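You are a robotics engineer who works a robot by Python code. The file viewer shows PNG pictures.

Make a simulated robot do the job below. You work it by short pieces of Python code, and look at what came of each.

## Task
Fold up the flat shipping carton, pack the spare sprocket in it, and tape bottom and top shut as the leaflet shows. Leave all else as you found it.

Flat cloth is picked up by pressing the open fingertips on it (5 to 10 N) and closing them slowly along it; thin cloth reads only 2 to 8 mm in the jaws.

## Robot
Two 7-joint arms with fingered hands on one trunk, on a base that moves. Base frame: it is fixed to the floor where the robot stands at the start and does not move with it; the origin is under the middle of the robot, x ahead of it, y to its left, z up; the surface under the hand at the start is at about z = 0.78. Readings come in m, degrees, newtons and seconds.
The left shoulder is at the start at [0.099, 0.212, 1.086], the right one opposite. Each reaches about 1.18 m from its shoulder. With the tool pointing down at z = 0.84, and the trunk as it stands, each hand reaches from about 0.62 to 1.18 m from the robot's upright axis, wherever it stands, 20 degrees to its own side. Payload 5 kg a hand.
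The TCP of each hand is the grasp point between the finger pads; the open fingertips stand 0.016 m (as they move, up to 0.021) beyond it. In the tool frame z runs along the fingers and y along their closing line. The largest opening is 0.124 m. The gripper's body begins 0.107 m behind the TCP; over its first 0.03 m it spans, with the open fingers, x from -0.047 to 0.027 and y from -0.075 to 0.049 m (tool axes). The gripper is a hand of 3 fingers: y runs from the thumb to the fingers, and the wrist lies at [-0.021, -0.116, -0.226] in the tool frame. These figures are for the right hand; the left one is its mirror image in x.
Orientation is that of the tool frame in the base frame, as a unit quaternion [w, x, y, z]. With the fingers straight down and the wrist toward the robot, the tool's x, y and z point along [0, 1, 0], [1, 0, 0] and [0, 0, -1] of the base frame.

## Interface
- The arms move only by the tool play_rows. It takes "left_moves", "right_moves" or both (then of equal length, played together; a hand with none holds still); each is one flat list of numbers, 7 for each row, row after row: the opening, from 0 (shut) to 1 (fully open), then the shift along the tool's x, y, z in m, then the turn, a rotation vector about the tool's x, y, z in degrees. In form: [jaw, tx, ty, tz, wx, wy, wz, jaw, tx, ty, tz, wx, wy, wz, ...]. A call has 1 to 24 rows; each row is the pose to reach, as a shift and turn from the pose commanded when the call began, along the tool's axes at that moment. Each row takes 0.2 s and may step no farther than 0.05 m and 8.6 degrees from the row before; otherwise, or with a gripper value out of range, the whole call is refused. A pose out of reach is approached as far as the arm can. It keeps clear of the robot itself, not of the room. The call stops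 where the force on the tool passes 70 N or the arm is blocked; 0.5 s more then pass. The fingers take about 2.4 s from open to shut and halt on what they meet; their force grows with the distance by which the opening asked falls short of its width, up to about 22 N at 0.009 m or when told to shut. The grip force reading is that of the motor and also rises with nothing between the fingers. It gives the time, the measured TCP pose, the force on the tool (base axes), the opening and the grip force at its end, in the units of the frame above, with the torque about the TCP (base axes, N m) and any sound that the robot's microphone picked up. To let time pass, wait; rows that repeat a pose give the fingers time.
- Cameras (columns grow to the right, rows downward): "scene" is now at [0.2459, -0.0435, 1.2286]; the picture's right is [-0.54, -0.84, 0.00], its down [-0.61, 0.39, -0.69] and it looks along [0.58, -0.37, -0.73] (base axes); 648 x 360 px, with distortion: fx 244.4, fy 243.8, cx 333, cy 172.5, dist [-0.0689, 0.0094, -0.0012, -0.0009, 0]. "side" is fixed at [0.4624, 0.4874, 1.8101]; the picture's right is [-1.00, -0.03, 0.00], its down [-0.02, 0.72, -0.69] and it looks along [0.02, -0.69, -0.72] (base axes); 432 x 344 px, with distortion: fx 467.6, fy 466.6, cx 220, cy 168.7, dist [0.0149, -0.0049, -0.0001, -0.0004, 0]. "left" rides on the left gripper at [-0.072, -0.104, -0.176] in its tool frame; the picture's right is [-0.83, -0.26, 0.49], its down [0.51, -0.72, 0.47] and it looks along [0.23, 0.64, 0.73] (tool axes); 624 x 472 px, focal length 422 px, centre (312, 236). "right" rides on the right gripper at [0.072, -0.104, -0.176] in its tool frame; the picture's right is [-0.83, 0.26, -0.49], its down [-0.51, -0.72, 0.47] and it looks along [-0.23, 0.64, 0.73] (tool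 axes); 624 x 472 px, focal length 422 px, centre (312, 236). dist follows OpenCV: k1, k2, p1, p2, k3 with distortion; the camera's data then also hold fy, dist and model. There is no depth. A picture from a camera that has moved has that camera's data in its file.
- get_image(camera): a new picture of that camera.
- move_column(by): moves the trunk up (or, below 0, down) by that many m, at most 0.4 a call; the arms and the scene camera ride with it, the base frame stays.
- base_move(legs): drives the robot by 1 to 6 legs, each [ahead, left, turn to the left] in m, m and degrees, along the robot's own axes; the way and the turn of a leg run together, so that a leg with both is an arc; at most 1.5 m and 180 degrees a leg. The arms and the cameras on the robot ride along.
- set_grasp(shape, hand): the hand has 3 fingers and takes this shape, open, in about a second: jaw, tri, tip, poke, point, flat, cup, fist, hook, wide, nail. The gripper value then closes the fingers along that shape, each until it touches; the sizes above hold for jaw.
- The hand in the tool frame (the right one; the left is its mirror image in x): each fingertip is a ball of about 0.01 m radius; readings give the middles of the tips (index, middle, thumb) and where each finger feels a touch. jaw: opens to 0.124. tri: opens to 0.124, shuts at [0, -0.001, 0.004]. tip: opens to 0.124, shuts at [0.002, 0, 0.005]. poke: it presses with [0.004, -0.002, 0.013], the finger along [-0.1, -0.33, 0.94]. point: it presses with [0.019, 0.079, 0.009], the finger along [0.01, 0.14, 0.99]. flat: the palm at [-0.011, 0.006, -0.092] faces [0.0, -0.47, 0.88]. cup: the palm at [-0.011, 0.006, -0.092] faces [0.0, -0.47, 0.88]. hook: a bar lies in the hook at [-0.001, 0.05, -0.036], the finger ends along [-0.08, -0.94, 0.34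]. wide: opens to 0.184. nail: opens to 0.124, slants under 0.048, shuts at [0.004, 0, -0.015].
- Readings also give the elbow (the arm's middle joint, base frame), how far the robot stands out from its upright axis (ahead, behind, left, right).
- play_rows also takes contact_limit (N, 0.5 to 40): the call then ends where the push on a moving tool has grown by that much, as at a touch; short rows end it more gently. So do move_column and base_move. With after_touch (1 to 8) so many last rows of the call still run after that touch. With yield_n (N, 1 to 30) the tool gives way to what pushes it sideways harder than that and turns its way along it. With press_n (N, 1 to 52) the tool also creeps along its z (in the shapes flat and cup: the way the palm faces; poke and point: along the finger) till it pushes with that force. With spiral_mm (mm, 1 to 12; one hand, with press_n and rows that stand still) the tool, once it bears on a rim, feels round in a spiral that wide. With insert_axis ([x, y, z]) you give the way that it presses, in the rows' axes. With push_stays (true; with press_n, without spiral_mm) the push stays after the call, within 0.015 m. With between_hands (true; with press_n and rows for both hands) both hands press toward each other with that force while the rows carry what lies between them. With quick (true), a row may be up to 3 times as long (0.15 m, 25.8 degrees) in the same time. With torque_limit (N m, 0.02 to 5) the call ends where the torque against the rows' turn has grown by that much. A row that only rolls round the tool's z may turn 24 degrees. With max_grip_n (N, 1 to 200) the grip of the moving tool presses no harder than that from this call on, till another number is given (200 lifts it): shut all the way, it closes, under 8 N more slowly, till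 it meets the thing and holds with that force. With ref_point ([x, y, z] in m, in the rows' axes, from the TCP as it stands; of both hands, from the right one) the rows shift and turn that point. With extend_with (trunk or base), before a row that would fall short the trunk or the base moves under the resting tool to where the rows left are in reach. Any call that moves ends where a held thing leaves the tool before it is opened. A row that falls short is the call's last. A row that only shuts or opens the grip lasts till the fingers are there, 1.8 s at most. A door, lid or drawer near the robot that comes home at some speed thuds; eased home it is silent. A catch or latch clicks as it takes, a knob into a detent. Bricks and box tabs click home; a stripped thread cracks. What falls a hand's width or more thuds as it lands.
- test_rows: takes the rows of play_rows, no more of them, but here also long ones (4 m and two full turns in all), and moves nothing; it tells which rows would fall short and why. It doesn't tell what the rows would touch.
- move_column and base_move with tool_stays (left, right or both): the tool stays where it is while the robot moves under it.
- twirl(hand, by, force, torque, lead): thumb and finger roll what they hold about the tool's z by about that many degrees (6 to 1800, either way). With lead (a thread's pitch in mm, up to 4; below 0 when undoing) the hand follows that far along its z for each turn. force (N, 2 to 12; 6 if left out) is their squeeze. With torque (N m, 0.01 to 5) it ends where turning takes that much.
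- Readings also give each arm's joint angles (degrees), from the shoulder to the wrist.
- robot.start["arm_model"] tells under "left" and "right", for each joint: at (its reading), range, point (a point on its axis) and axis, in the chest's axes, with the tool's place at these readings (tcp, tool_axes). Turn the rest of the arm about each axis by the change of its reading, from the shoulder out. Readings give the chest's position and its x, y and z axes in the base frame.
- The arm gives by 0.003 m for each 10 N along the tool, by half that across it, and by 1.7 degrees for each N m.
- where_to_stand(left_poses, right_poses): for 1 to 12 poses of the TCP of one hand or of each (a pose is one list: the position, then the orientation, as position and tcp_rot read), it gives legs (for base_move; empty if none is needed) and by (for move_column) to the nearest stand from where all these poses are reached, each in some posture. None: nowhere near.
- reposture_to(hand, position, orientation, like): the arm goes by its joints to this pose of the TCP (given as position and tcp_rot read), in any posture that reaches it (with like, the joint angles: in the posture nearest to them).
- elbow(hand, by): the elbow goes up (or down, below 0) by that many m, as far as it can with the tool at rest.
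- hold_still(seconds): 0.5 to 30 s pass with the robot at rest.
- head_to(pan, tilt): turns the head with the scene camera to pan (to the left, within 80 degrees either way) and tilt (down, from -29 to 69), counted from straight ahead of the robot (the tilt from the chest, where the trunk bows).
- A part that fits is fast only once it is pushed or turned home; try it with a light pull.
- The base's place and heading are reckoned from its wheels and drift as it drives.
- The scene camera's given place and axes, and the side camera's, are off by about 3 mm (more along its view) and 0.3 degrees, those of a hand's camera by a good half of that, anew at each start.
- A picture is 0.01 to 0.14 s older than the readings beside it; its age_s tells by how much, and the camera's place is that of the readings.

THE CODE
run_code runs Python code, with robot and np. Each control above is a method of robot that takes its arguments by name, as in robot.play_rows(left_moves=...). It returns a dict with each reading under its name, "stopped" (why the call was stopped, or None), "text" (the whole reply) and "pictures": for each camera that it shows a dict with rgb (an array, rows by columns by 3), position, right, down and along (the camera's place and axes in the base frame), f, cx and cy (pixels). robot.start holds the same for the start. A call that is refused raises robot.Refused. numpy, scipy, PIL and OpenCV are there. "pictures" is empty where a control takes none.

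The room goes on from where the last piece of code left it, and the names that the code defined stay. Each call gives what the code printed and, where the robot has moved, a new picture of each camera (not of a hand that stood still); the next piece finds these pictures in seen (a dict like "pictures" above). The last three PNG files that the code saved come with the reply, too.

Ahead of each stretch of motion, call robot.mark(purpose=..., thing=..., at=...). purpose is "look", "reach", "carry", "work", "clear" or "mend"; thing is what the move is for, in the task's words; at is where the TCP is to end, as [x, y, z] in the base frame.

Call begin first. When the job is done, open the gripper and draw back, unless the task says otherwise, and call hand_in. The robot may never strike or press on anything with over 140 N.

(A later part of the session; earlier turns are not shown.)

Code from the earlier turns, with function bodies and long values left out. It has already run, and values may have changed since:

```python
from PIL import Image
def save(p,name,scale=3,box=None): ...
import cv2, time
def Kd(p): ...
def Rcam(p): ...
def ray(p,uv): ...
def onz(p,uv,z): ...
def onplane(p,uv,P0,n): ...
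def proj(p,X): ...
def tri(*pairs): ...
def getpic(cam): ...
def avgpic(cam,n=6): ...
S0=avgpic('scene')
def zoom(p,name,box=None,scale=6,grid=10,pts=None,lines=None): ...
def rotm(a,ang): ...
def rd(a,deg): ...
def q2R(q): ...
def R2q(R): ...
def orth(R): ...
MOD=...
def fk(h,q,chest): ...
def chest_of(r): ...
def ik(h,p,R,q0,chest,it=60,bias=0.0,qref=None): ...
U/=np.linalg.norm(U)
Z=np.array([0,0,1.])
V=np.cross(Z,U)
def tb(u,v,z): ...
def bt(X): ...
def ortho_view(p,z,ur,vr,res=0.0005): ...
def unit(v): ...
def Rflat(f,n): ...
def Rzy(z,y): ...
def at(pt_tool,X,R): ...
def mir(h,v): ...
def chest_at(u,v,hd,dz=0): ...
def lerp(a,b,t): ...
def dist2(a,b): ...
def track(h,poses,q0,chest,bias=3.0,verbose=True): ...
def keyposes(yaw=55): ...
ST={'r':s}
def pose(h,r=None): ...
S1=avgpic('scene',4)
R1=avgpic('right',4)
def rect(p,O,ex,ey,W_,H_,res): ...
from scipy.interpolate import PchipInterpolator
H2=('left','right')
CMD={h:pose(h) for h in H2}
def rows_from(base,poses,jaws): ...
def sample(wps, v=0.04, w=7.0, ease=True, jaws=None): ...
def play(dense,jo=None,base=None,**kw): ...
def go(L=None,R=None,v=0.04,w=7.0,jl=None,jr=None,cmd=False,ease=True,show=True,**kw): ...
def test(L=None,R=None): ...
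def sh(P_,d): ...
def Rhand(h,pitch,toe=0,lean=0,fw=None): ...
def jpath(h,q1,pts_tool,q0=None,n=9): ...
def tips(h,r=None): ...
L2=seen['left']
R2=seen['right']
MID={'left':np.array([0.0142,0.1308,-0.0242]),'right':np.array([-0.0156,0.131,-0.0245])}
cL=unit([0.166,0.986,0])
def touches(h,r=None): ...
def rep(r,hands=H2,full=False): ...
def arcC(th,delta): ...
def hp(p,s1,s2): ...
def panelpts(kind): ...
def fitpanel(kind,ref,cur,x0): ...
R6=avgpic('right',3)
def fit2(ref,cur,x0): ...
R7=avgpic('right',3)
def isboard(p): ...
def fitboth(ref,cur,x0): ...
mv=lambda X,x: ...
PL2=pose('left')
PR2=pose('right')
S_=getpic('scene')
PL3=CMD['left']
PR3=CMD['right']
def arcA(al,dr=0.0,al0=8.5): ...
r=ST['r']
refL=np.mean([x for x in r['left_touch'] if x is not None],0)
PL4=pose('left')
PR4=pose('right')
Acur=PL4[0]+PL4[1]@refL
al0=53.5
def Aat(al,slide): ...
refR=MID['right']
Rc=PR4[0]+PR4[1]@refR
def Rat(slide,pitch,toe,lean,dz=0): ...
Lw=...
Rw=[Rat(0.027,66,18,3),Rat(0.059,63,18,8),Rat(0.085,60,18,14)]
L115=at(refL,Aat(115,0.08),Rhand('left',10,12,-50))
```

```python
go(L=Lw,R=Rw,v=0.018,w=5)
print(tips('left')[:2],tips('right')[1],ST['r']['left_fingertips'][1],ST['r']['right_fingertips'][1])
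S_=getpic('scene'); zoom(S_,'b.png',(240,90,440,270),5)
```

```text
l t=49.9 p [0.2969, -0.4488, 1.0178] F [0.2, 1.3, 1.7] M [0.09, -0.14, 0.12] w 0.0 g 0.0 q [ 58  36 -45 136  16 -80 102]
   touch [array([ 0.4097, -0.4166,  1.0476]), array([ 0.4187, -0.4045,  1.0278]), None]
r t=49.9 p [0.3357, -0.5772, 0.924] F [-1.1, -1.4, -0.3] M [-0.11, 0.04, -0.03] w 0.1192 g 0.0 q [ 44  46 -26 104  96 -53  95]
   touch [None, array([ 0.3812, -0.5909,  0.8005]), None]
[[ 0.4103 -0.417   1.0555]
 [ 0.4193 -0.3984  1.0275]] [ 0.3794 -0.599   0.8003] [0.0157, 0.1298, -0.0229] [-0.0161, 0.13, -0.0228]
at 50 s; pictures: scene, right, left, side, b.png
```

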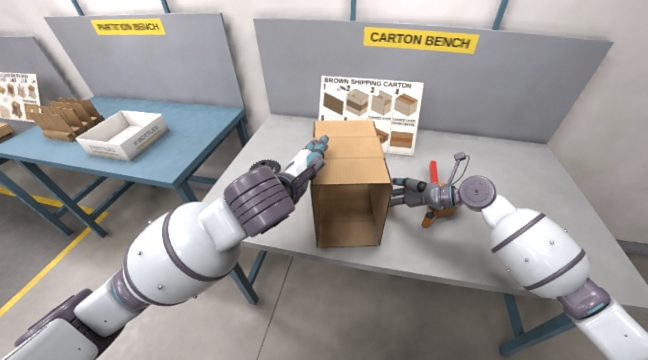

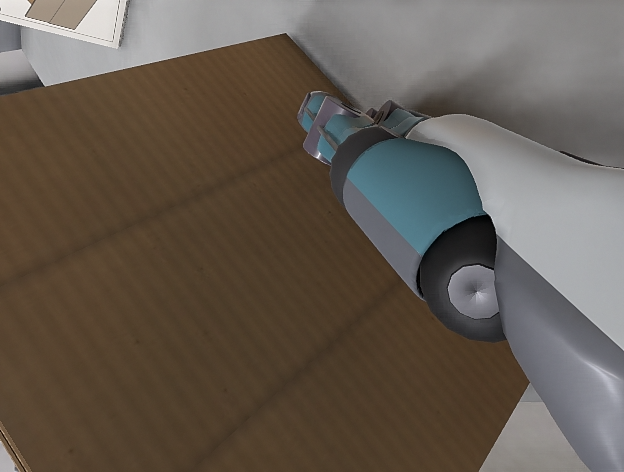

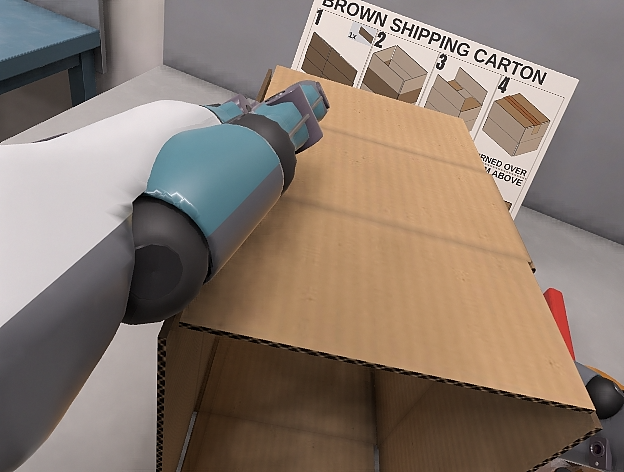

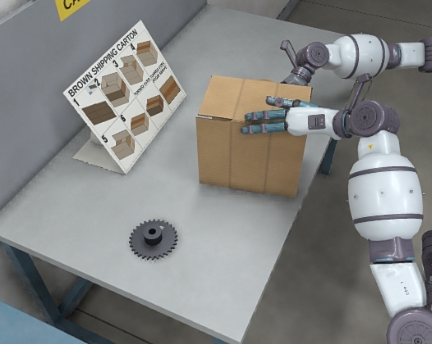

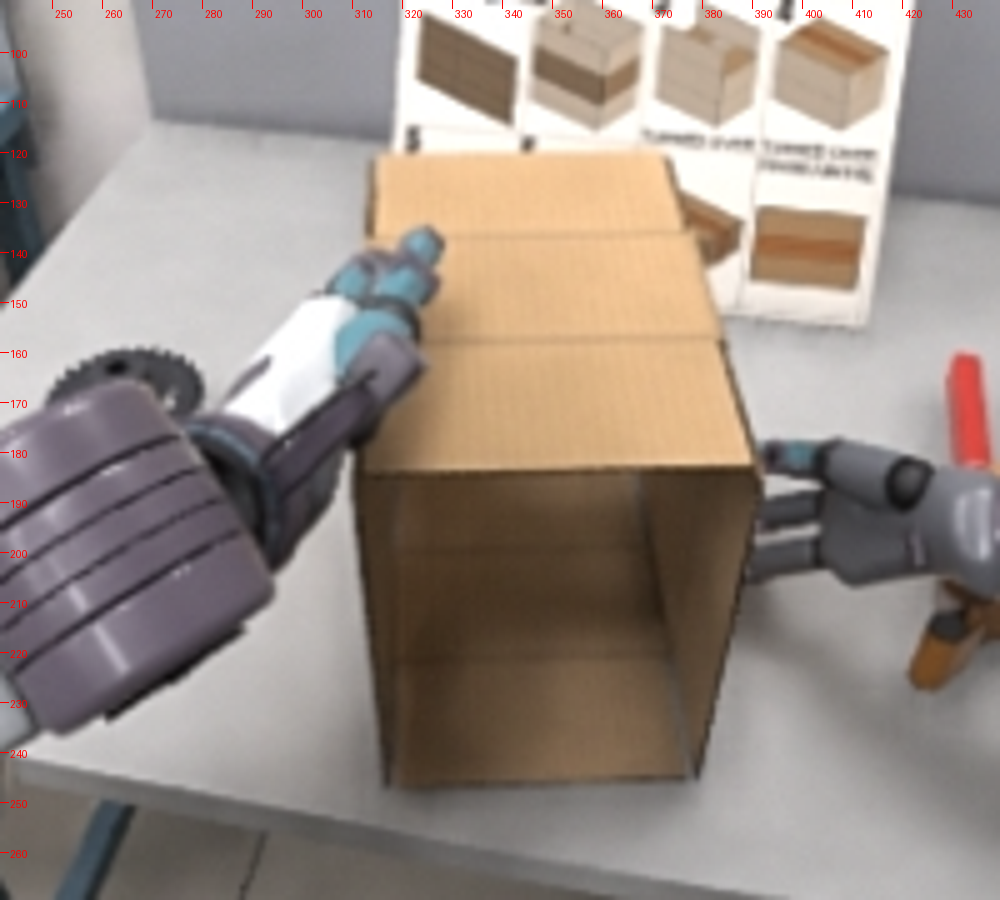

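```python
HP={'cam':([0.072,-0.104,-0.176],0.025),'wrist':([-0.021,-0.116,-0.226],0.065),'flange':([-0.021,-0.083,-0.18],0.045),'thumbbase':([0.01,-0.03,-0.12],0.03),'palm':([-0.011,0.015,-0.107],0.025)}
def clear_plane(h,P_,X0,n,extra=None):
    d={k:round(float((P_[0]+P_[1]@mir(h,v[0])-X0)@n-v[1]),3) for k,v in HP.items()}
    for i,t in enumerate(extra if extra is not None else ST['r'][h+'_fingertips']): d['tip%d'%i]=round(float((P_[0]+P_[1]@np.array(t)-X0)@n-0.009),3)
    return d
Cb=np.array([0.3812,-0.5909,0.783])
for al,ln in ((105,22),(122,34)):
    a=np.radians(al); n=-np.sin(a)*cL+np.cos(a)*Z
    print(al,clear_plane('right',Rat(0.085,60,18,ln,0.001),Cb,n),clear_plane('right',Rat(0.085,60,18,ln,0.001),Z*0.78,Z))
PLs=CMD['left']; PRs=CMD['right']
def Lov(al,ln): return at(refL,Aat(al,0.08)-Z*0.004,Rhand('left',12,12,ln))
Lw=[Lov(100,-46),Lov(111,-51),Lov(122,-56)]; Rw=[Rat(0.083,60,18,21,0.001),Rat(0.08,60,18,28,0.002),Rat(0.077,60,18,34,0.003)]
go(L=Lw,R=Rw,v=0.022,w=5,cmd=True)
S_=getpic('scene'); zoom(S_,'b.png',(280,90,480,270),4)
```

```text
105 {'cam': 0.123, 'wrist': 0.127, 'flange': 0.103, 'thumbbase': 0.064, 'palm': 0.058, 'tip0': 0.007, 'tip1': -0.002, 'tip2': 0.033} {'cam': 0.203, 'wrist': 0.118, 'flange': 0.121, 'thumbbase': 0.118, 'palm': 0.078, 'tip0': 0.036, 'tip1': 0.012, 'tip2': 0.088}
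122 {'cam': 0.095, 'wrist': 0.101, 'flange': 0.08, 'thumbbase': 0.044, 'palm': 0.042, 'tip0': -0.002, 'tip1': -0.008, 'tip2': 0.019} {'cam': 0.156, 'wrist': 0.066, 'flange': 0.079, 'thumbbase': 0.09, 'palm': 0.056, 'tip0': 0.033, 'tip1': 0.013, 'tip2': 0.075}
l t=52.0 p [0.2725, -0.5772, 0.9659] F [-0.1, 0.1, 1.2] M [0.01, -0.06, 0.04] w 0.1191 g 0.1 q [ 66  18 -61 125   3 -95  99]
   touch [None, array([ 0.3938, -0.538 ,  0.9875]), None]
r t=52.0 p [0.327, -0.6291, 0.9244] F [0.2, -1.1, -0.3] M [-0.16, 0.1, 0.04] w 0.1192 g 0.0 q [ 36  39 -15  94 118 -58  77]
   touch [None, array([ 0.3815, -0.6033,  0.8074]), None]
at 52 s; pictures: scene, right, left, side, b.png
```

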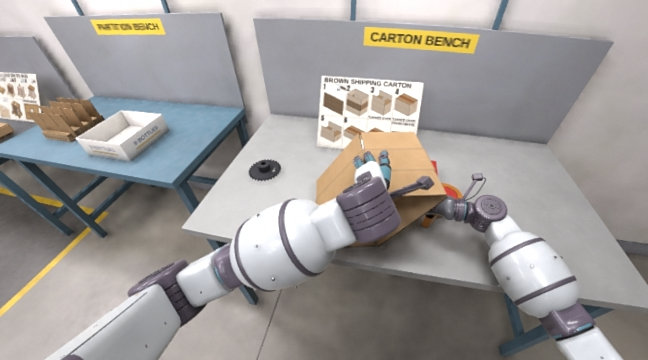

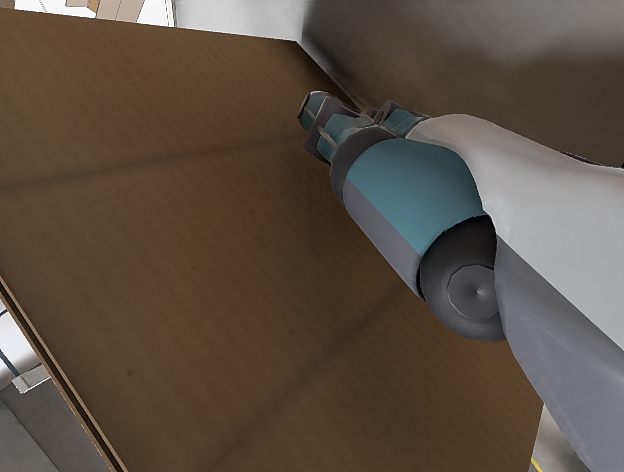

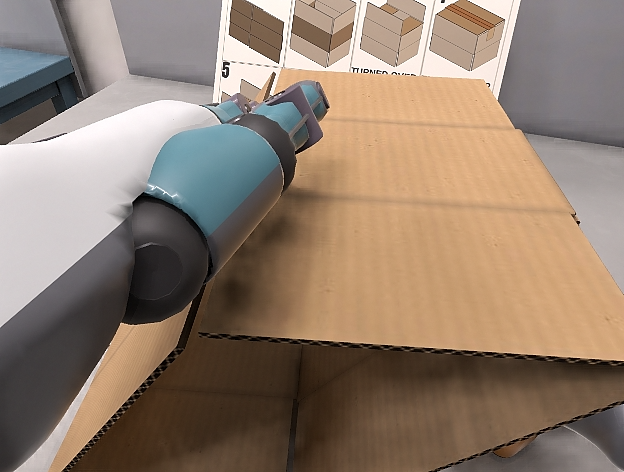

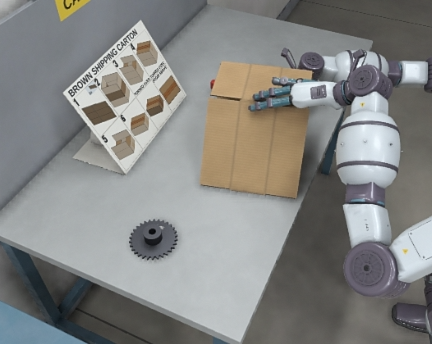

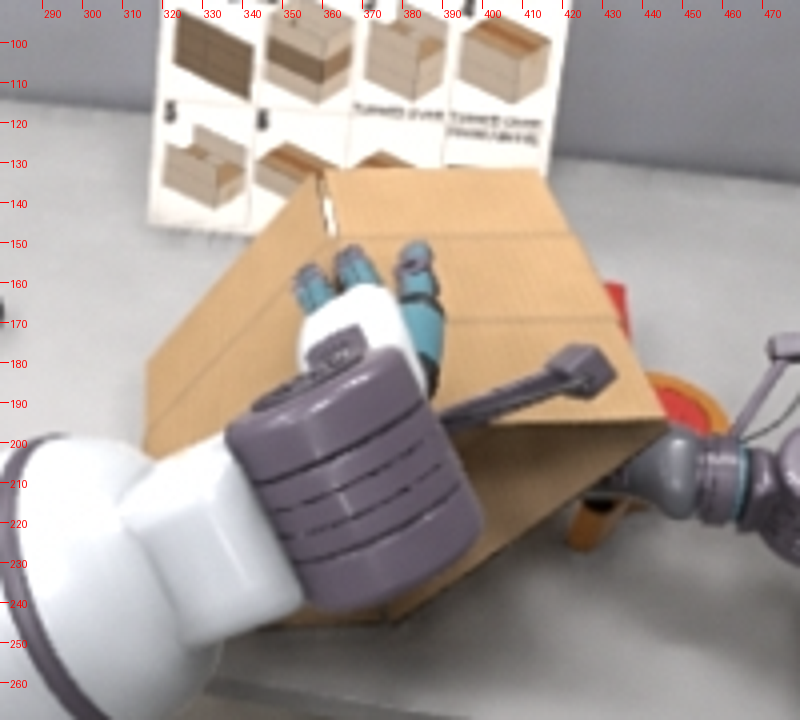

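```python
go(L=[Lov(111,-51),Lov(100,-46),Lov(89,-42)],v=0.025,w=5,cmd=True)
rep(ST['r'],('right',))
S_=getpic('scene'); zoom(S_,'b.png',(280,90,480,270),4)
```

```text
l t=54.7 p [0.2973, -0.4459, 1.0169] F [1.1, -0.8, 1.1] M [0.07, -0.19, 0.03] w 0.1191 g 0.0 q [ 58  37 -44 137  16 -80 102]
   touch [array([ 0.4102, -0.4133,  1.0474]), None, None]
r t=54.7 p [0.3271, -0.6289, 0.9241] F [0.5, -0.3, 0.7] M [0.0, 0.0, 0.0] w 0.1192 g 0.1 q [ 36  39 -15  94 118 -58  77]
at 55 s; pictures: scene, left, side, b.png
```

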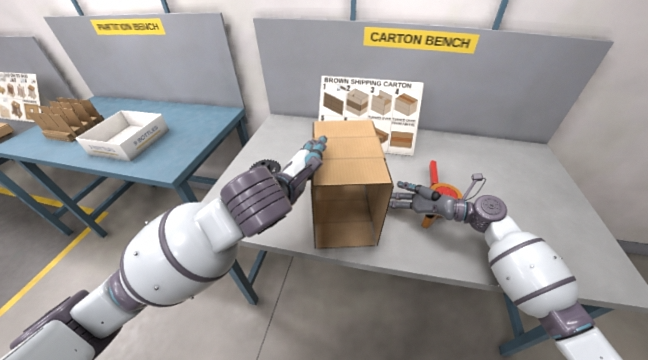

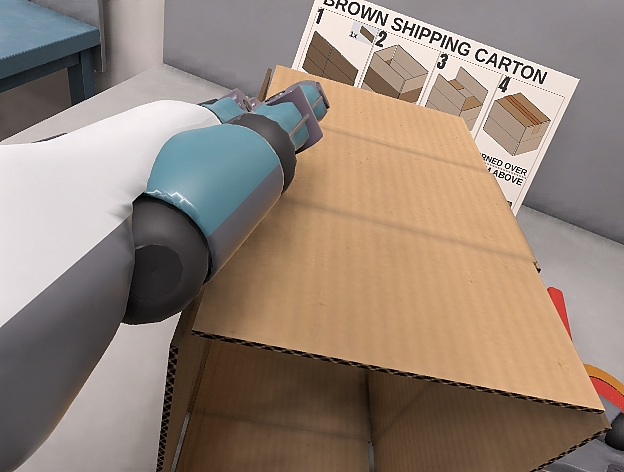

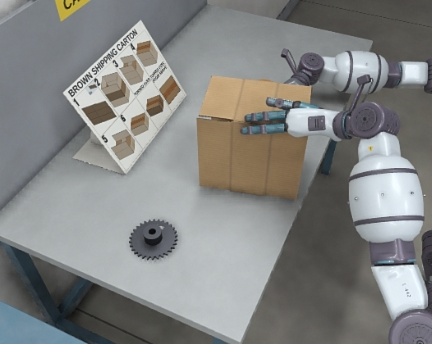

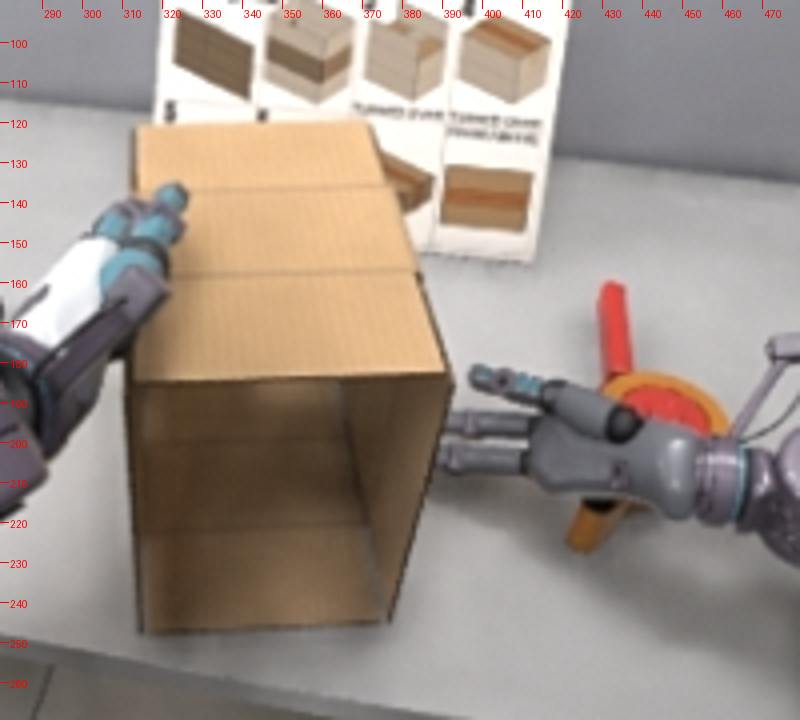

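```python
a=ortho_view(R7,0.832,(0.11,0.25),(-0.85,-0.74),0.0002);b=ortho_view(R6,0.832,(0.11,0.25),(-0.85,-0.74),0.0002)
Image.fromarray(np.hstack([a,b])).save('a.png')
a=ortho_view(R1,0.824,(0.16,0.48),(-0.93,-0.74),0.0004);b=ortho_view(L2,0.824,(0.16,0.48),(-0.93,-0.74),0.0004);c=ortho_view(S1,0.824,(0.16,0.48),(-0.93,-0.74),0.0004)
Image.fromarray(np.hstack([a,b,c])).save('b.png')
print('hub',[bt(x[0]) for x in (tri((R1,(80,260.5)),(R2,(518,13))),)],tri((R1,(80,260.5)),(R2,(518,13)))[1])
print('roller',bt(tri((R7,(601,131)),(S1,(429.3,214.3)))[0]),bt(tri((R7,(601,131)),(S0,(561.2,163.5)))[0]))
```

```text
hub [array([ 0.2343, -0.8373,  0.833 ])] [1.03, 1.56]
roller [ 0.135  -0.7698  0.8443] [ 0.1388 -0.7693  0.8368]
at 55 s; pictures: a.png, b.png
```

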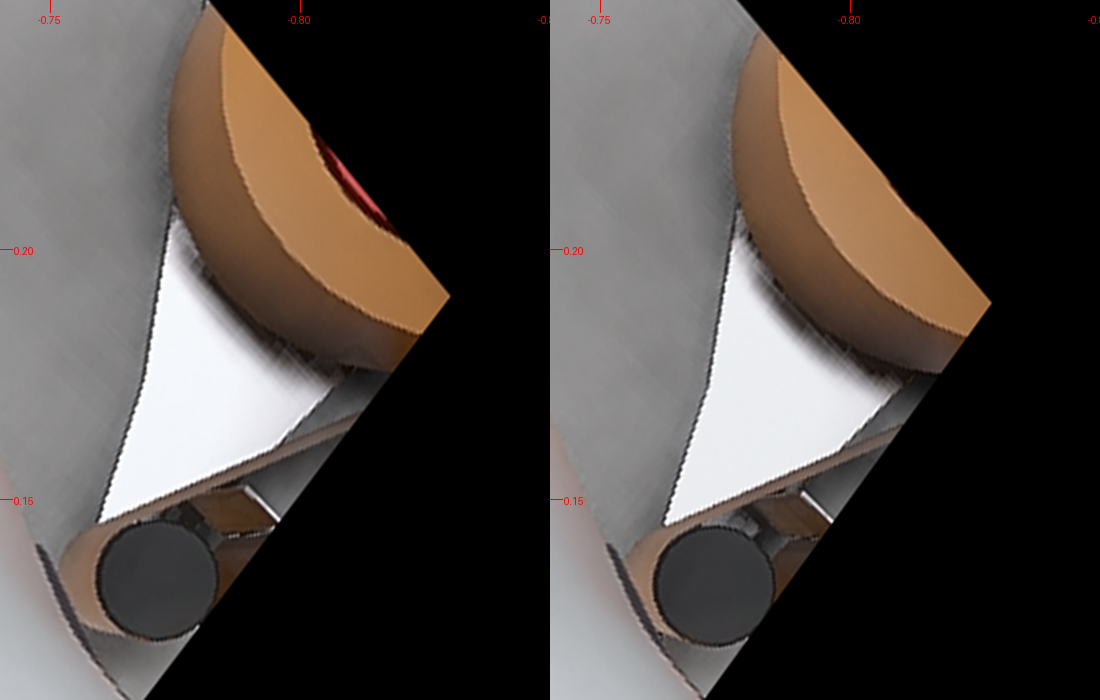

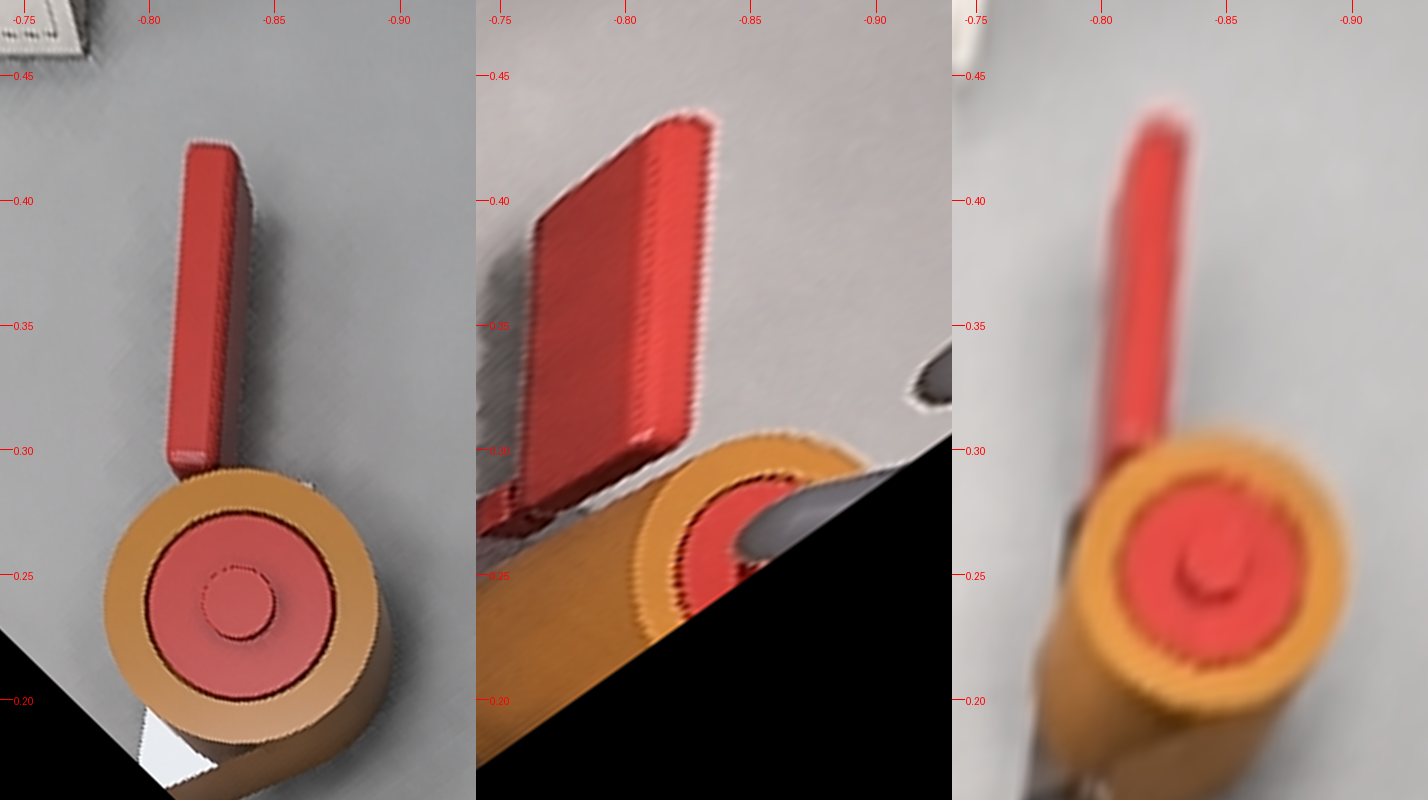

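```python
gA=unit(U*0.998-V*0.063); gB=np.cross(-Z,gA); gO=tb(0.134,-0.772,0.807)
Rg0=np.column_stack([gA,gB,-Z]); print(np.linalg.det(Rg0),bt(gO+gB)-bt(gO))
def Rgun(phi,t):
    p=np.radians(phi); a=np.cos(p)*t+np.sin(p)*Z; b=-np.sin(p)*t+np.cos(p)*Z; return np.column_stack([a,b,np.cross(a,b)])
def grip(opt,tilt=0):
    R=np.eye(3) if opt==2 else np.diag([-1.,-1,1])
    return np.array([0.205,0.034,0.004]),rd([0,1,0],tilt)@R
def tool_for(G,g): return (G[0]+G[1]@g[0],G[1]@g[1])
def tapepath(c,t,top):
    far=c-t*(0.133+0.012); near=c+t*(0.133+0.012); Zt=lambda X,z:X*[1,1,0]+Z*z
    return [(Zt(far,top+0.05),Rgun(100,t)),(Zt(far,top-0.05),Rgun(100,t)),(Zt(far,top+0.012),Rgun(90,t)),(Zt(c,top+0.012),Rgun(60,t)),(Zt(near,top+0.012),Rgun(30,t)),(Zt(near,top-0.07),Rgun(20,t)),(Zt(near,top-0.065),Rgun(65,t))]
rng=np.random.default_rng(0)
def margin(h,q): m=MOD[h]['rng']; return np.minimum(q-m[:,0],m[:,1]-q).min()
def best_track(h,poses,chest,n=10,seeds=()):
    res=[];m=MOD[h]['rng']; starts=[]
    for i in range(n+len(seeds)):
        q0=np.array(seeds[i],float) if i<len(seeds) else np.array([rng.uniform(10,90),rng.uniform(10,90),rng.uniform(-70,20),rng.uniform(60,130),rng.uniform(-150,150),rng.uniform(-90,90),rng.uniform(-160,160)])
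        q,ep,er,pts=ik(h,*poses[0],q0,chest,it=50,bias=3)
        if ep>0.002 or er>1 or any(np.abs(q-x).max()<15 for x in starts): continue
        starts.append(q); o=track(h,poses,q,chest,verbose=False)
        res.append((round(max(x[1] for x in o),3),-round(min(margin(h,x[0]) for x in o)),[np.round(x[0]).astype(int) for x in o],o))
    res.sort(key=lambda x:x[:2]); return res
ch=chest_of(ST['r']); t0=time.time()
for opt in (2,1):
  for hd in (-10,-25,-40):
    t=-rd(Z,hd)@np.array([1.,0,0]); c=tb(0.19,-0.47,0); g=grip(opt)
    ps=[tool_for((gO,Rg0),g),tool_for((gO+Z*0.25,Rg0),g)]+[tool_for(G,g) for G in tapepath(c,t,0.975)]
    res=best_track('right',ps,ch,6)
    print(opt,hd,[(x[0],x[1]) for x in res]); 
    if res and res[0][0]<0.02: print(np.array(res[0][2]))
    if time.time()-t0>100: break
```

```text
1.0 [-0.063 -0.998  0.   ]
2 -10 [(np.float64(0.0), -6), (np.float64(0.148), -8), (np.float64(0.986), -2)]
[[ 111   30 -114   62   74  -92  139]
 [ 126   35 -108   70   76 -109  133]
 [  91   25  -47   67  106  -36   50]
 [  82   22  -40   65  105  -38   40]
 [  81   24  -36   74  102  -35   40]
 [  50   27  -19  113  101  -28   15]
 [  19   10   -2  132  117  -50  -34]
 [  13    5    0  121  125  -68  -58]
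 [  29   24  -11  128   92  -32   20]]
2 -25 [(np.float64(0.0), -5), (np.float64(0.066), -2), (np.float64(0.998), -2)]
[[  69    2    2   62  -39 -109   88]
 [  87  -13   26   70  -74 -110   62]
 [  73    0    4   81   50  -61   59]
 [  67    4   -2   79   58  -52   54]
 [  67    6   -4   87   58  -49   54]
 [  43   15  -15  121   59  -28   40]
 [  36   41  -45  136   61   15   11]
 [  42   46  -63  125   41   36   17]
 [  23    7  -13  134   55  -33   34]]
2 -40 [(np.float64(0.0), -4), (np.float64(0.186), -2), (np.float64(0.186), -2), (np.float64(0.534), -2)]
[[  90   31  -72   62   41 -108  128]
 [ 123   36 -103   70   72 -111  132]
 [  84   39  -49   94   34  -30  128]
 [  72   35  -41   91   31  -26  120]
 [  71   33  -35   98   26  -29  115]
 [  46   21  -27  125   -3  -26   96]
 [  23   13  -37  134  -30   -3   75]
 [  13    9  -31  123  -34   21   66]
 [  27   10  -30  134  -12  -26   89]]
1 -10 [(np.float64(0.147), -8), (np.float64(0.147), -8), (np.float64(0.149), -7), (np.float64(0.153), -2)]
1 -25 [(np.float64(0.072), -4), (np.float64(0.073), -4), (np.float64(0.073), -4), (np.float64(0.073), -4), (np.float64(0.167), -2), (np.float64(0.569), -2)]
1 -40 [(np.float64(0.0), -5), (np.float64(0.0), -5)]
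[[  86   41  -61   51  -76   73  102]
 [ 105   47  -67   61  -70   84  116]
 [ 101   21  -45   34  -34   93   18]
 [  98   19  -49   27  -33   96    9]
 [  97   27  -50   49  -34   86   11]
 [  91   45  -58  106  -53   54   15]
 [  96   42  -76  139 -113   44   53]
 [  82   40  -79  139 -136   49   49]
 [  84   47  -64  121  -60   39   22]]
at 55 s; pictures: none, as the robot has not moved
```

```python
p1,p2=onz(S_,[(314.5,247.3),(376.5,245.0)],0.78); print(p1,p2,np.linalg.norm(p1-p2))
tt=onz(S_,[(313,184.3),(390.5,182.3),(313.2,120.7),(371.8,119.7)],1.046); print(tt,np.linalg.norm(tt[0]-tt[1]),np.linalg.norm(tt[0]-tt[2]))
bA=unit(tt[2]+tt[3]-tt[0]-tt[1]); bL=np.cross(Z,bA); print('heading',np.degrees(np.arctan2(bA[1],bA[0])))
cb=(p1+p2)/2+bA*0.1415; ct=tt.mean(0); print(cb,ct,(ct-cb)@bL)
BC=np.array([*(cb[:2]*0.5+ct[:2]*0.5),0.913])
PADS={h:mir(h,[0,0.1235,-0.0275]) for h in H2}   # midway between the index and middle tips
def hold(h,c,fw,pitch,gap,half=0.093,ahead=0.012,toe=5):
    lf=np.cross(Z,fw); out=lf if h=='left' else -lf; f=rd(lf,pitch)@fw
    return at(PADS[h],c+out*(half+0.008+gap)+f*ahead,Rhand(h,pitch,toe,0,fw))
robot.mark(purpose='reach',thing='carton sleeve: long walls',at=[float(x) for x in BC])
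PL=pose('left');PR=pose('right')
Lg=hold('left',BC,bA,4,0.012);Rg=hold('right',BC,bA,4,0.012)
L1_=at(refL,PL[0]+PL[1]@refL+bL*0.022+Z*0.0,Rhand('left',10,10,-22,bA))
R1_=at(PADS['right'],BC-bL*0.118+Z*(-0.06),Rhand('right',40,12,18,bA))
go(L=[L1_,Lg],R=[R1_,Rg],v=0.03,w=7)
S_=getpic('scene'); zoom(S_,'b.png',(270,100,430,260),5)
```

```text
[ 0.2775 -0.3792  0.78  ] [ 0.2468 -0.5607  0.78  ] 0.18403809158255185
[[ 0.272  -0.389   1.046 ]
 [ 0.2429 -0.5577  1.046 ]
 [ 0.5423 -0.4292  1.046 ]
 [ 0.5121 -0.6048  1.046 ]] 0.1711249279203792 0.27323704111150154
heading -9.199677739103427
[ 0.4019 -0.4926  0.78  ] [ 0.3923 -0.4952  1.046 ] -0.004102931692823268
l t=58.1 p [0.312, -0.4386, 0.9199] F [0.6, 0.2, 0.6] M [0.0, 0.03, 0.02] w 0.1191 g 0.1 q [ 24  27 -28 122  -6 -22 120]
   touch [array([ 0.419 , -0.3901,  0.9298]), None, None]
r t=58.1 p [0.3017, -0.5183, 0.9189] F [-0.2, 0.2, 0.3] M [-0.01, 0.02, -0.03] w 0.1192 g 0.1 q [ 21  31 -18 120  37 -16  84]
at 58 s; pictures: scene, right, left, side, b.png
```

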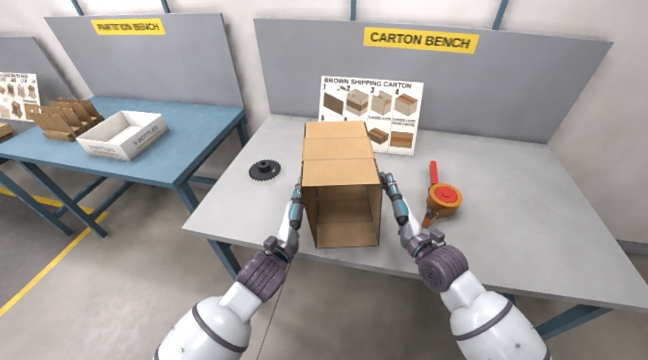

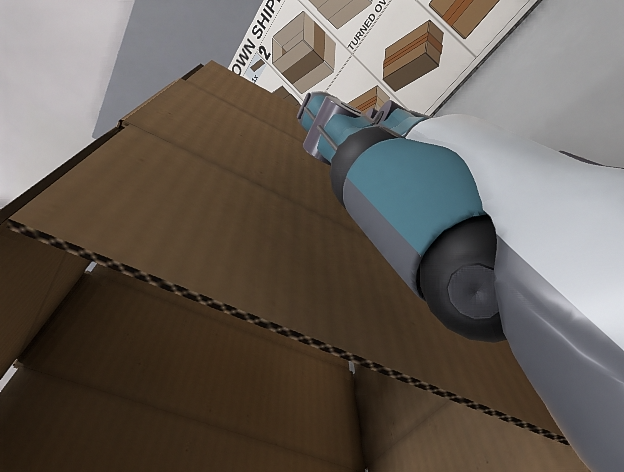

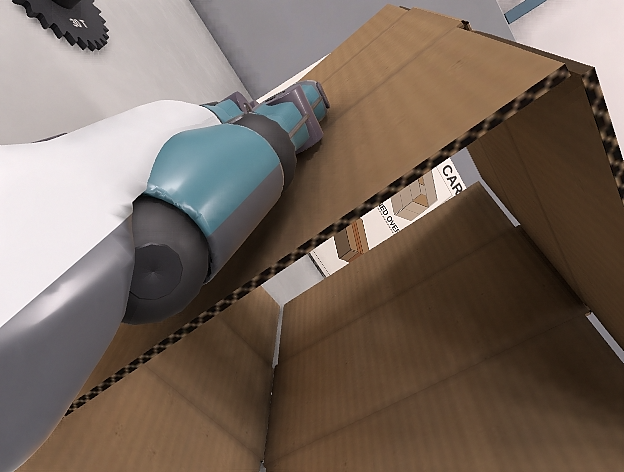

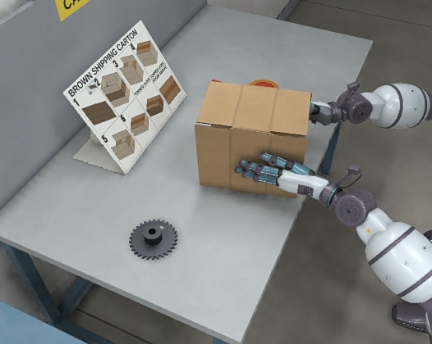

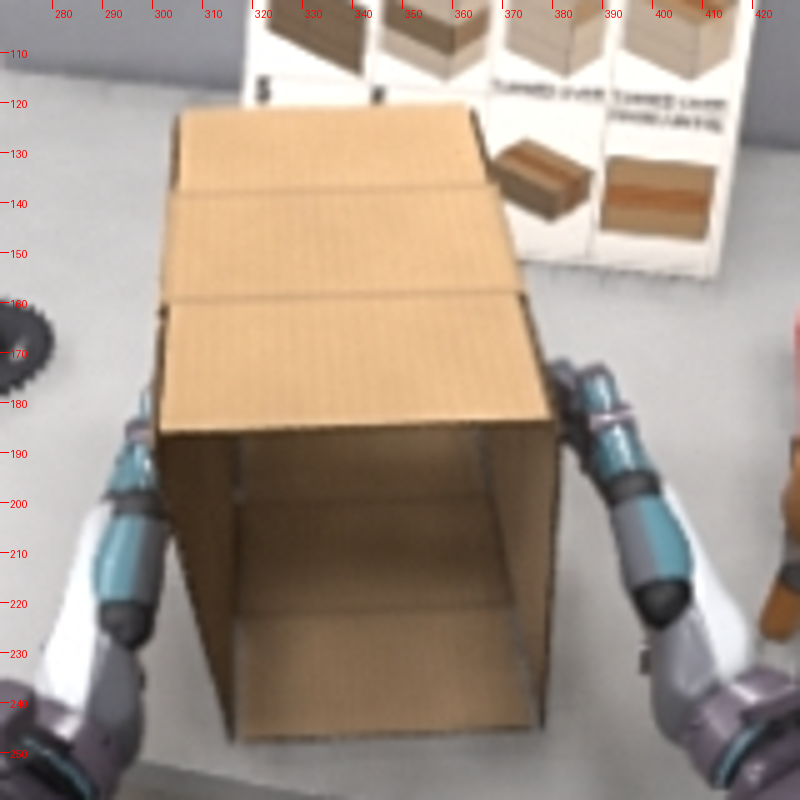

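```python
BC2=BC+bL*0.002
go(L=hold('left',BC2,bA,4,-0.008),R=hold('right',BC2,bA,4,-0.008),v=0.006)
print(tips('left'),tips('right'))
def carry(c,hd,pitch,gap=-0.008):
    fw=rd(Z,hd)@np.array([1.,0,0]); return hold('left',c,fw,pitch+4,gap),hold('right',c,fw,pitch+4,gap)
hd0=np.degrees(np.arctan2(bA[1],bA[0])); CF=tb(0.19,-0.47,0); print(bt(BC2))
def cpath(items): 
    L_,R_=zip(*[carry(*x) for x in items]); return list(L_),list(R_)
mid=lambda t,z:(BC2*(1-t)+CF*t)*[1,1,0]+Z*z
items=[(mid(0,0.935),hd0,3),(mid(0.2,0.975),hd0-2,18),(mid(0.5,0.992),hd0-6,45),(mid(0.8,0.978),hd0-10,72),(mid(1,0.94),-21.4,89),(mid(1,0.928),-21.4,90)]
Lw,Rw=cpath(items); test(Lw,Rw)
for c,hd,p in items: print(round(c[2]-0.78-0.1415*np.sin(np.radians(p))-0.133*np.cos(np.radians(p)),3),end=' ')
```

```text
l t=59.6 p [0.313, -0.456, 0.9197] F [0.6, 7.0, 0.8] M [-0.09, -0.02, 0.53] w 0.0 g 0.1 q [ 24  23 -28 121  -7 -23 118]
   touch [array([ 0.4211, -0.4023,  0.9297]), array([ 0.4321, -0.406 ,  0.8979]), array([ 0.3659, -0.3912,  0.9685])]
r t=59.6 p [0.3049, -0.5006, 0.9192] F [0.2, -7.5, 0.3] M [-0.14, -0.05, -0.75] w 0.0 g 0.1 q [ 20  27 -18 120  34 -18  84]
   touch [array([ 0.3896, -0.5882,  0.9289]), array([ 0.4012, -0.5925,  0.8962]), None]
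[[ 0.4227 -0.3947  0.9286]
 [ 0.4332 -0.398   0.8971]
 [ 0.3698 -0.3826  0.968 ]] [[ 0.3882 -0.5957  0.9294]
 [ 0.3998 -0.5983  0.8968]
 [ 0.3334 -0.5882  0.9679]]
[ 0.1614 -0.5037  0.913 ]
every row is in reach
left fingertips at the last pose, as now bent (base frame): [[0.486, -0.394, 0.919], [0.456, -0.383, 0.907], [0.524, -0.405, 0.973]]
right fingertips at the last pose, as now bent (base frame): [[0.416, -0.56, 0.92], [0.386, -0.55, 0.907], [0.452, -0.575, 0.975]]
0.015 0.025 0.018 0.022 0.016 0.007
at 60 s; pictures: scene, right, left, side
```

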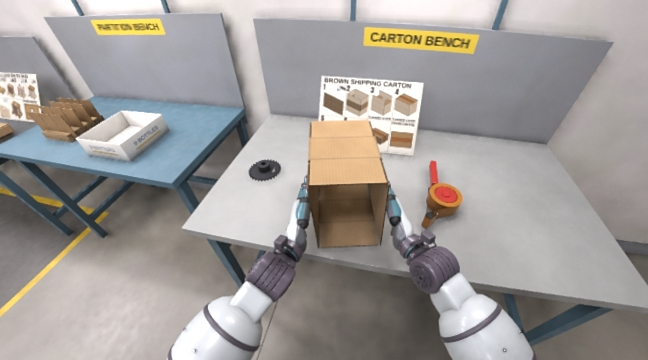

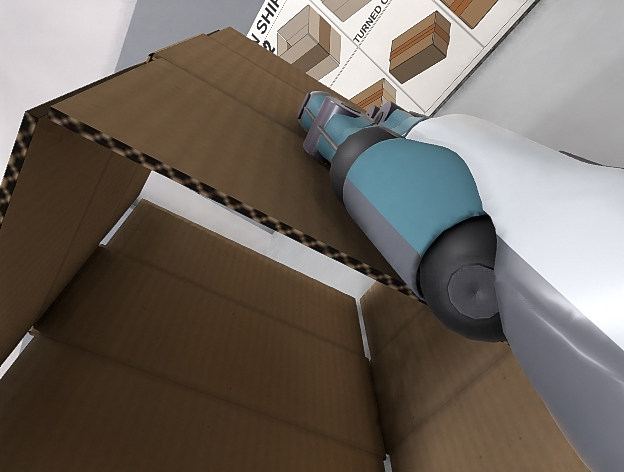

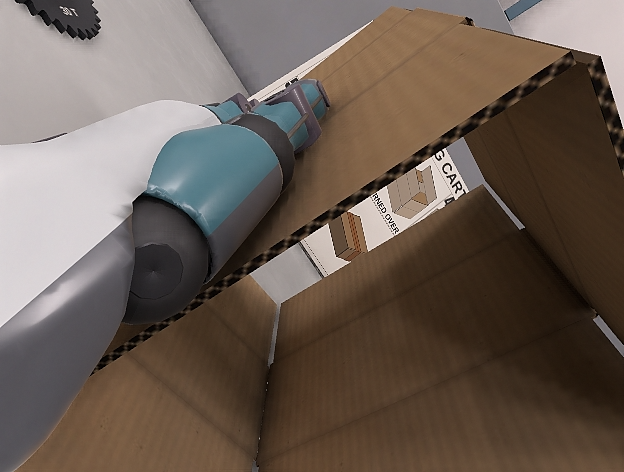

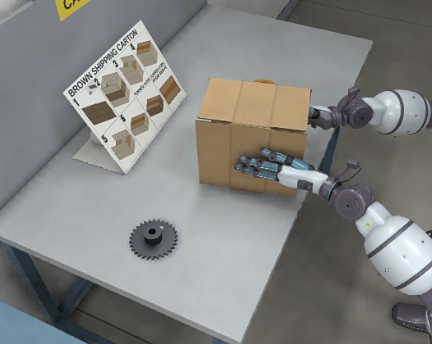

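```python
def dense_param(fn,keys,v=0.03,w=6.5):
    # keys: list of parameter vectors; fn(params)->{hand:pose}
    K=np.array(keys,float); Ps=[fn(k) for k in K]
    c=[max([1e-3]+[max(dist2(a[h],b[h])[0]/v,dist2(a[h],b[h])[1]/w) for h in a]) for a,b in zip(Ps,Ps[1:])]
    T=np.r_[0,np.cumsum(c)]; N=int(np.ceil(T[-1]+1)); I=PchipInterpolator(T,K) if len(K)>2 else (lambda t:K[0]+(K[1]-K[0])*t/T[-1])
    while True:
        st=np.ones(N)
        if N>2: st[0]=st[-1]=0.5
        ts=np.cumsum(st)/st.sum()*T[-1]; out=[fn(I(t)) for t in ts]; seq=[Ps[0]]+out
        if all(dist2(a[h],b[h])[0]<0.048 and dist2(a[h],b[h])[1]<8.3 for a,b in zip(seq,seq[1:]) for h in a): return {h:[o[h] for o in out] for h in out[0]}
        N+=1
fn=lambda k:dict(zip(H2,carry(np.array(k[:3]),k[3],k[4])))
keys=[[*BC2,hd0,0]]+[[*c,hd,p] for c,hd,p in items]
robot.mark(purpose='carry',thing='carton sleeve: stand it bottom up',at=[float(x) for x in Lw[-1][0]])
r=play(dense_param(fn,keys),base=CMD); rep(r)
S_=getpic('scene'); zoom(S_,'b.png',(260,80,440,260),5)
```

```text
l t=63.4 p [0.4522, -0.4503, 1.0186] F [3.1, 8.7, -0.2] M [0.94, -0.47, -0.11] w 0.1189 g 0.1 q [  84   26  -42   84   82 -103  128]
   touch [array([ 0.4878, -0.3894,  0.9233]), array([ 0.456 , -0.3794,  0.912 ]), array([ 0.5229, -0.4006,  0.9778])]
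r t=63.4 p [0.433, -0.4944, 1.0185] F [-4.3, -9.6, -0.3] M [-0.96, 0.44, 0.15] w 0.1189 g 0.0 q [  74   24  -31   95   70 -105  147]
   touch [array([ 0.4166, -0.5628,  0.9226]), array([ 0.3849, -0.552 ,  0.912 ]), None]
at 63 s; pictures: scene, right, left, side, b.png
```

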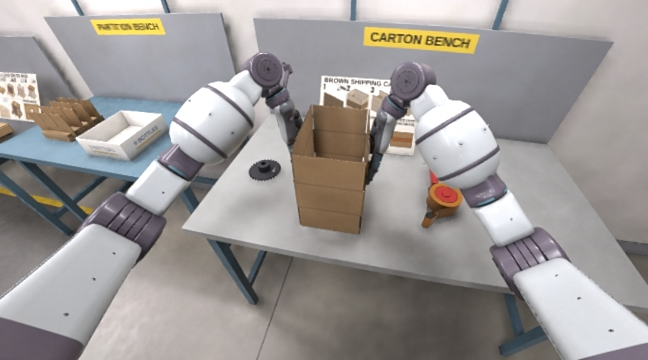

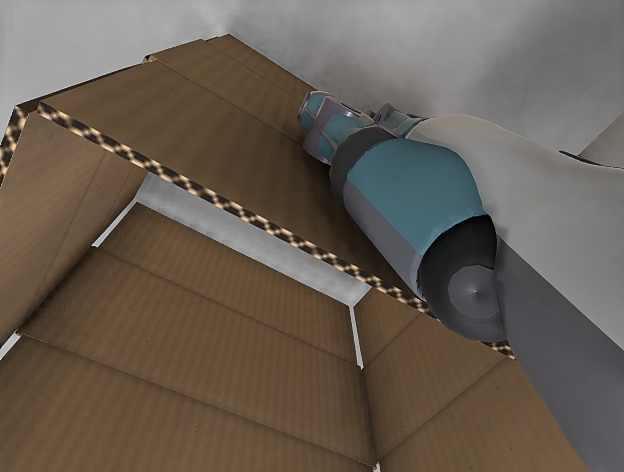

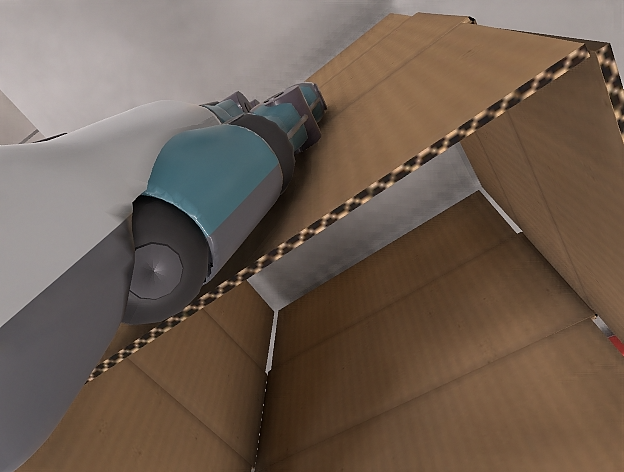

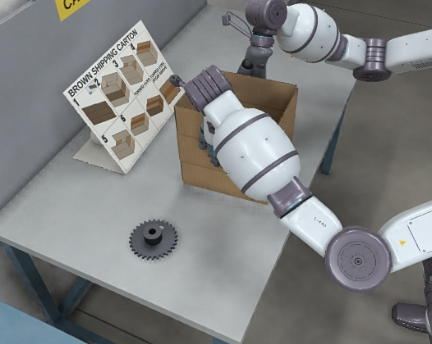

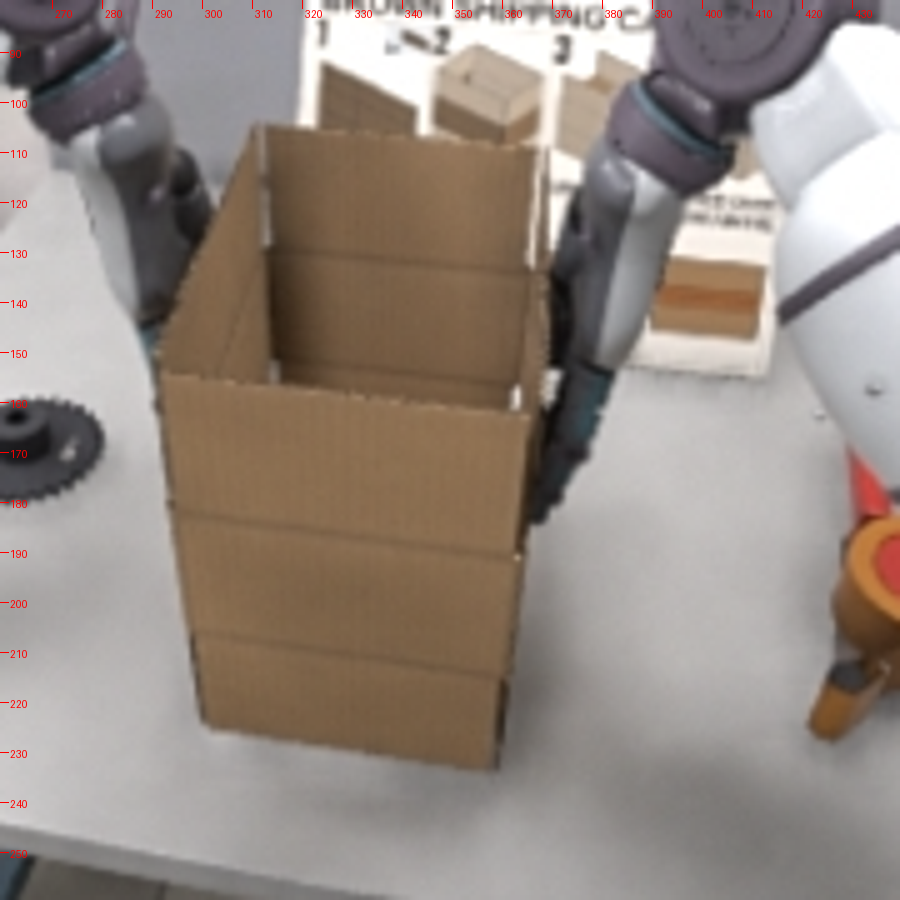

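```python
go(L=sh(CMD['left'],-Z*0.014),R=sh(CMD['right'],-Z*0.014),v=0.002,cmd=True,contact_limit=2.0,ease=False)
print(tips('left')[1],tips('right')[1])
```

```text
l t=65.5 p [0.4527, -0.4518, 1.002] F [3.4, 9.9, 0.6] M [0.98, -0.47, -0.13] w 0.0 g 0.0 q [  82   26  -42   84   81 -102  127]
   touch [array([ 0.4879, -0.3892,  0.906 ]), array([ 0.4582, -0.378 ,  0.8945]), None]
r t=65.5 p [0.4333, -0.495, 1.0036] F [-4.6, -8.8, -0.4] M [-0.96, 0.41, 0.12] w 0.0 g 0.0 q [  73   24  -31   95   69 -104  146]
   touch [array([ 0.4172, -0.5635,  0.9071]), array([ 0.3867, -0.5517,  0.8962]), None]
[ 0.4599 -0.3722  0.8945] [ 0.3839 -0.5585  0.8962]
at 66 s; pictures: scene, right, left, side
```

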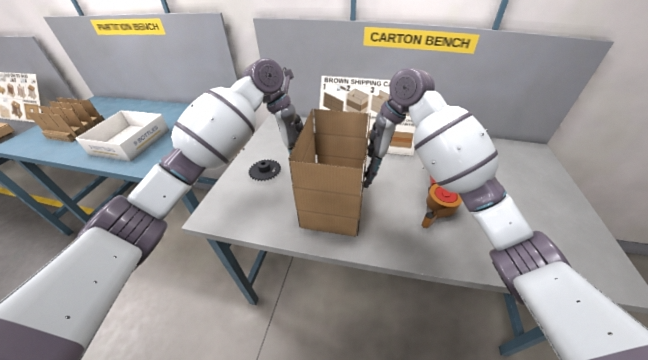

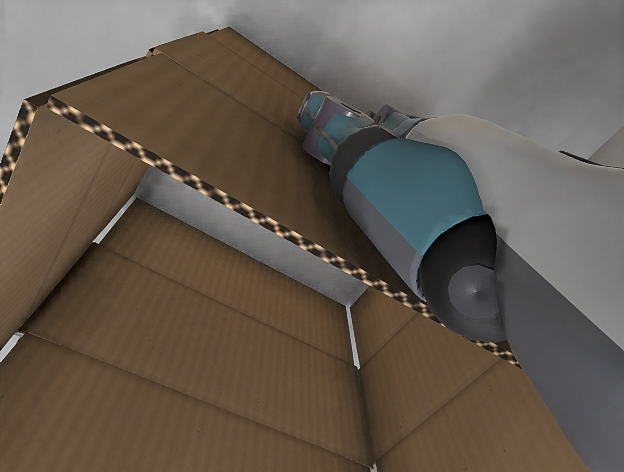

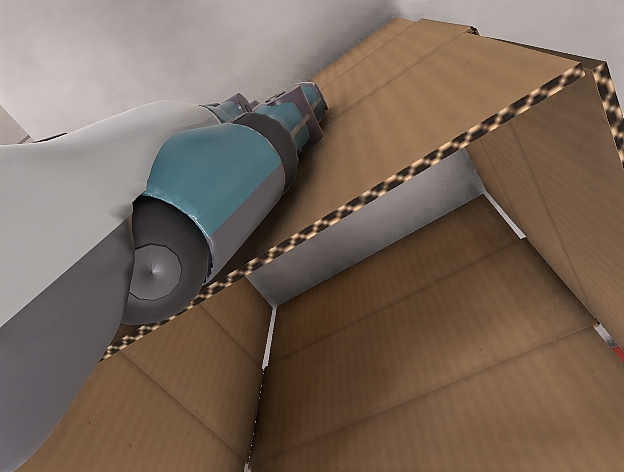

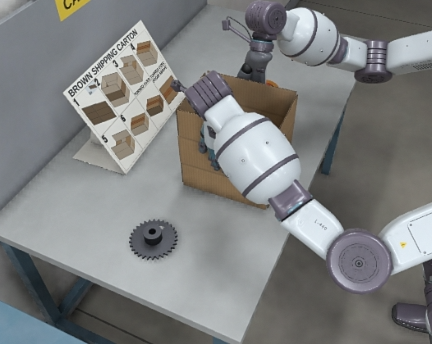

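```python
BX=dict(hx=0.133,hy=0.093,hz=0.051,fl=0.091)
def boxlines(c,Rb,top=(0,0,0,0),bot=(0,0,0,0),rack=0):
    # flap angles (inward fold, deg): far, near, left, right
    hx,hy,hz,fl=BX['hx'],BX['hy'],BX['hz'],BX['fl']; Ls=[]
    Sh=np.array([[1,np.sin(np.radians(rack)),0],[0,1,0],[0,0,1]])
    for z in (hz,-hz): Ls.append([[hx,hy,z],[hx,-hy,z],[-hx,-hy,z],[-hx,hy,z],[hx,hy,z]])
    for sx in (1,-1):
        for sy in (1,-1): Ls.append([[sx*hx,sy*hy,hz],[sx*hx,sy*hy,-hz]])
    for sz,angs in ((1,top),(-1,bot)):
        if angs is None: continue
        for (n,e,hw,dz),an in zip(((np.array([1.,0,0]),np.array([0,1.,0]),hy-0.006,-0.002),(np.array([-1.,0,0]),np.array([0,1.,0]),hy-0.006,-0.002),(np.array([0,1.,0]),np.array([1.,0,0]),hx-0.005,0.001),(np.array([0,-1.,0]),np.array([1.,0,0]),hx-0.005,0.001)),angs):
            o=n*(hx if n[0] else hy)+Z*sz*(hz+dz); d=fl*(np.cos(np.radians(an))*Z*sz-np.sin(np.radians(an))*n)
            Ls.append([o+e*hw,o+e*hw+d,o-e*hw+d,o-e*hw])
    return [np.array(L,float)@Sh.T@Rb.T+c for L in Ls]
S_=avgpic('scene',3); Ln=seen['left']; Rn=seen['right']
zoom(S_,'a.png',(275,95,390,245),8)
zoom(Ln,'b.png',(200,0,624,472),2.5,20)
zoom(Rn,'c.png',(0,0,424,472),2.5,20)
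```

```text
at 66 s; pictures: a.png, b.png, c.png
```

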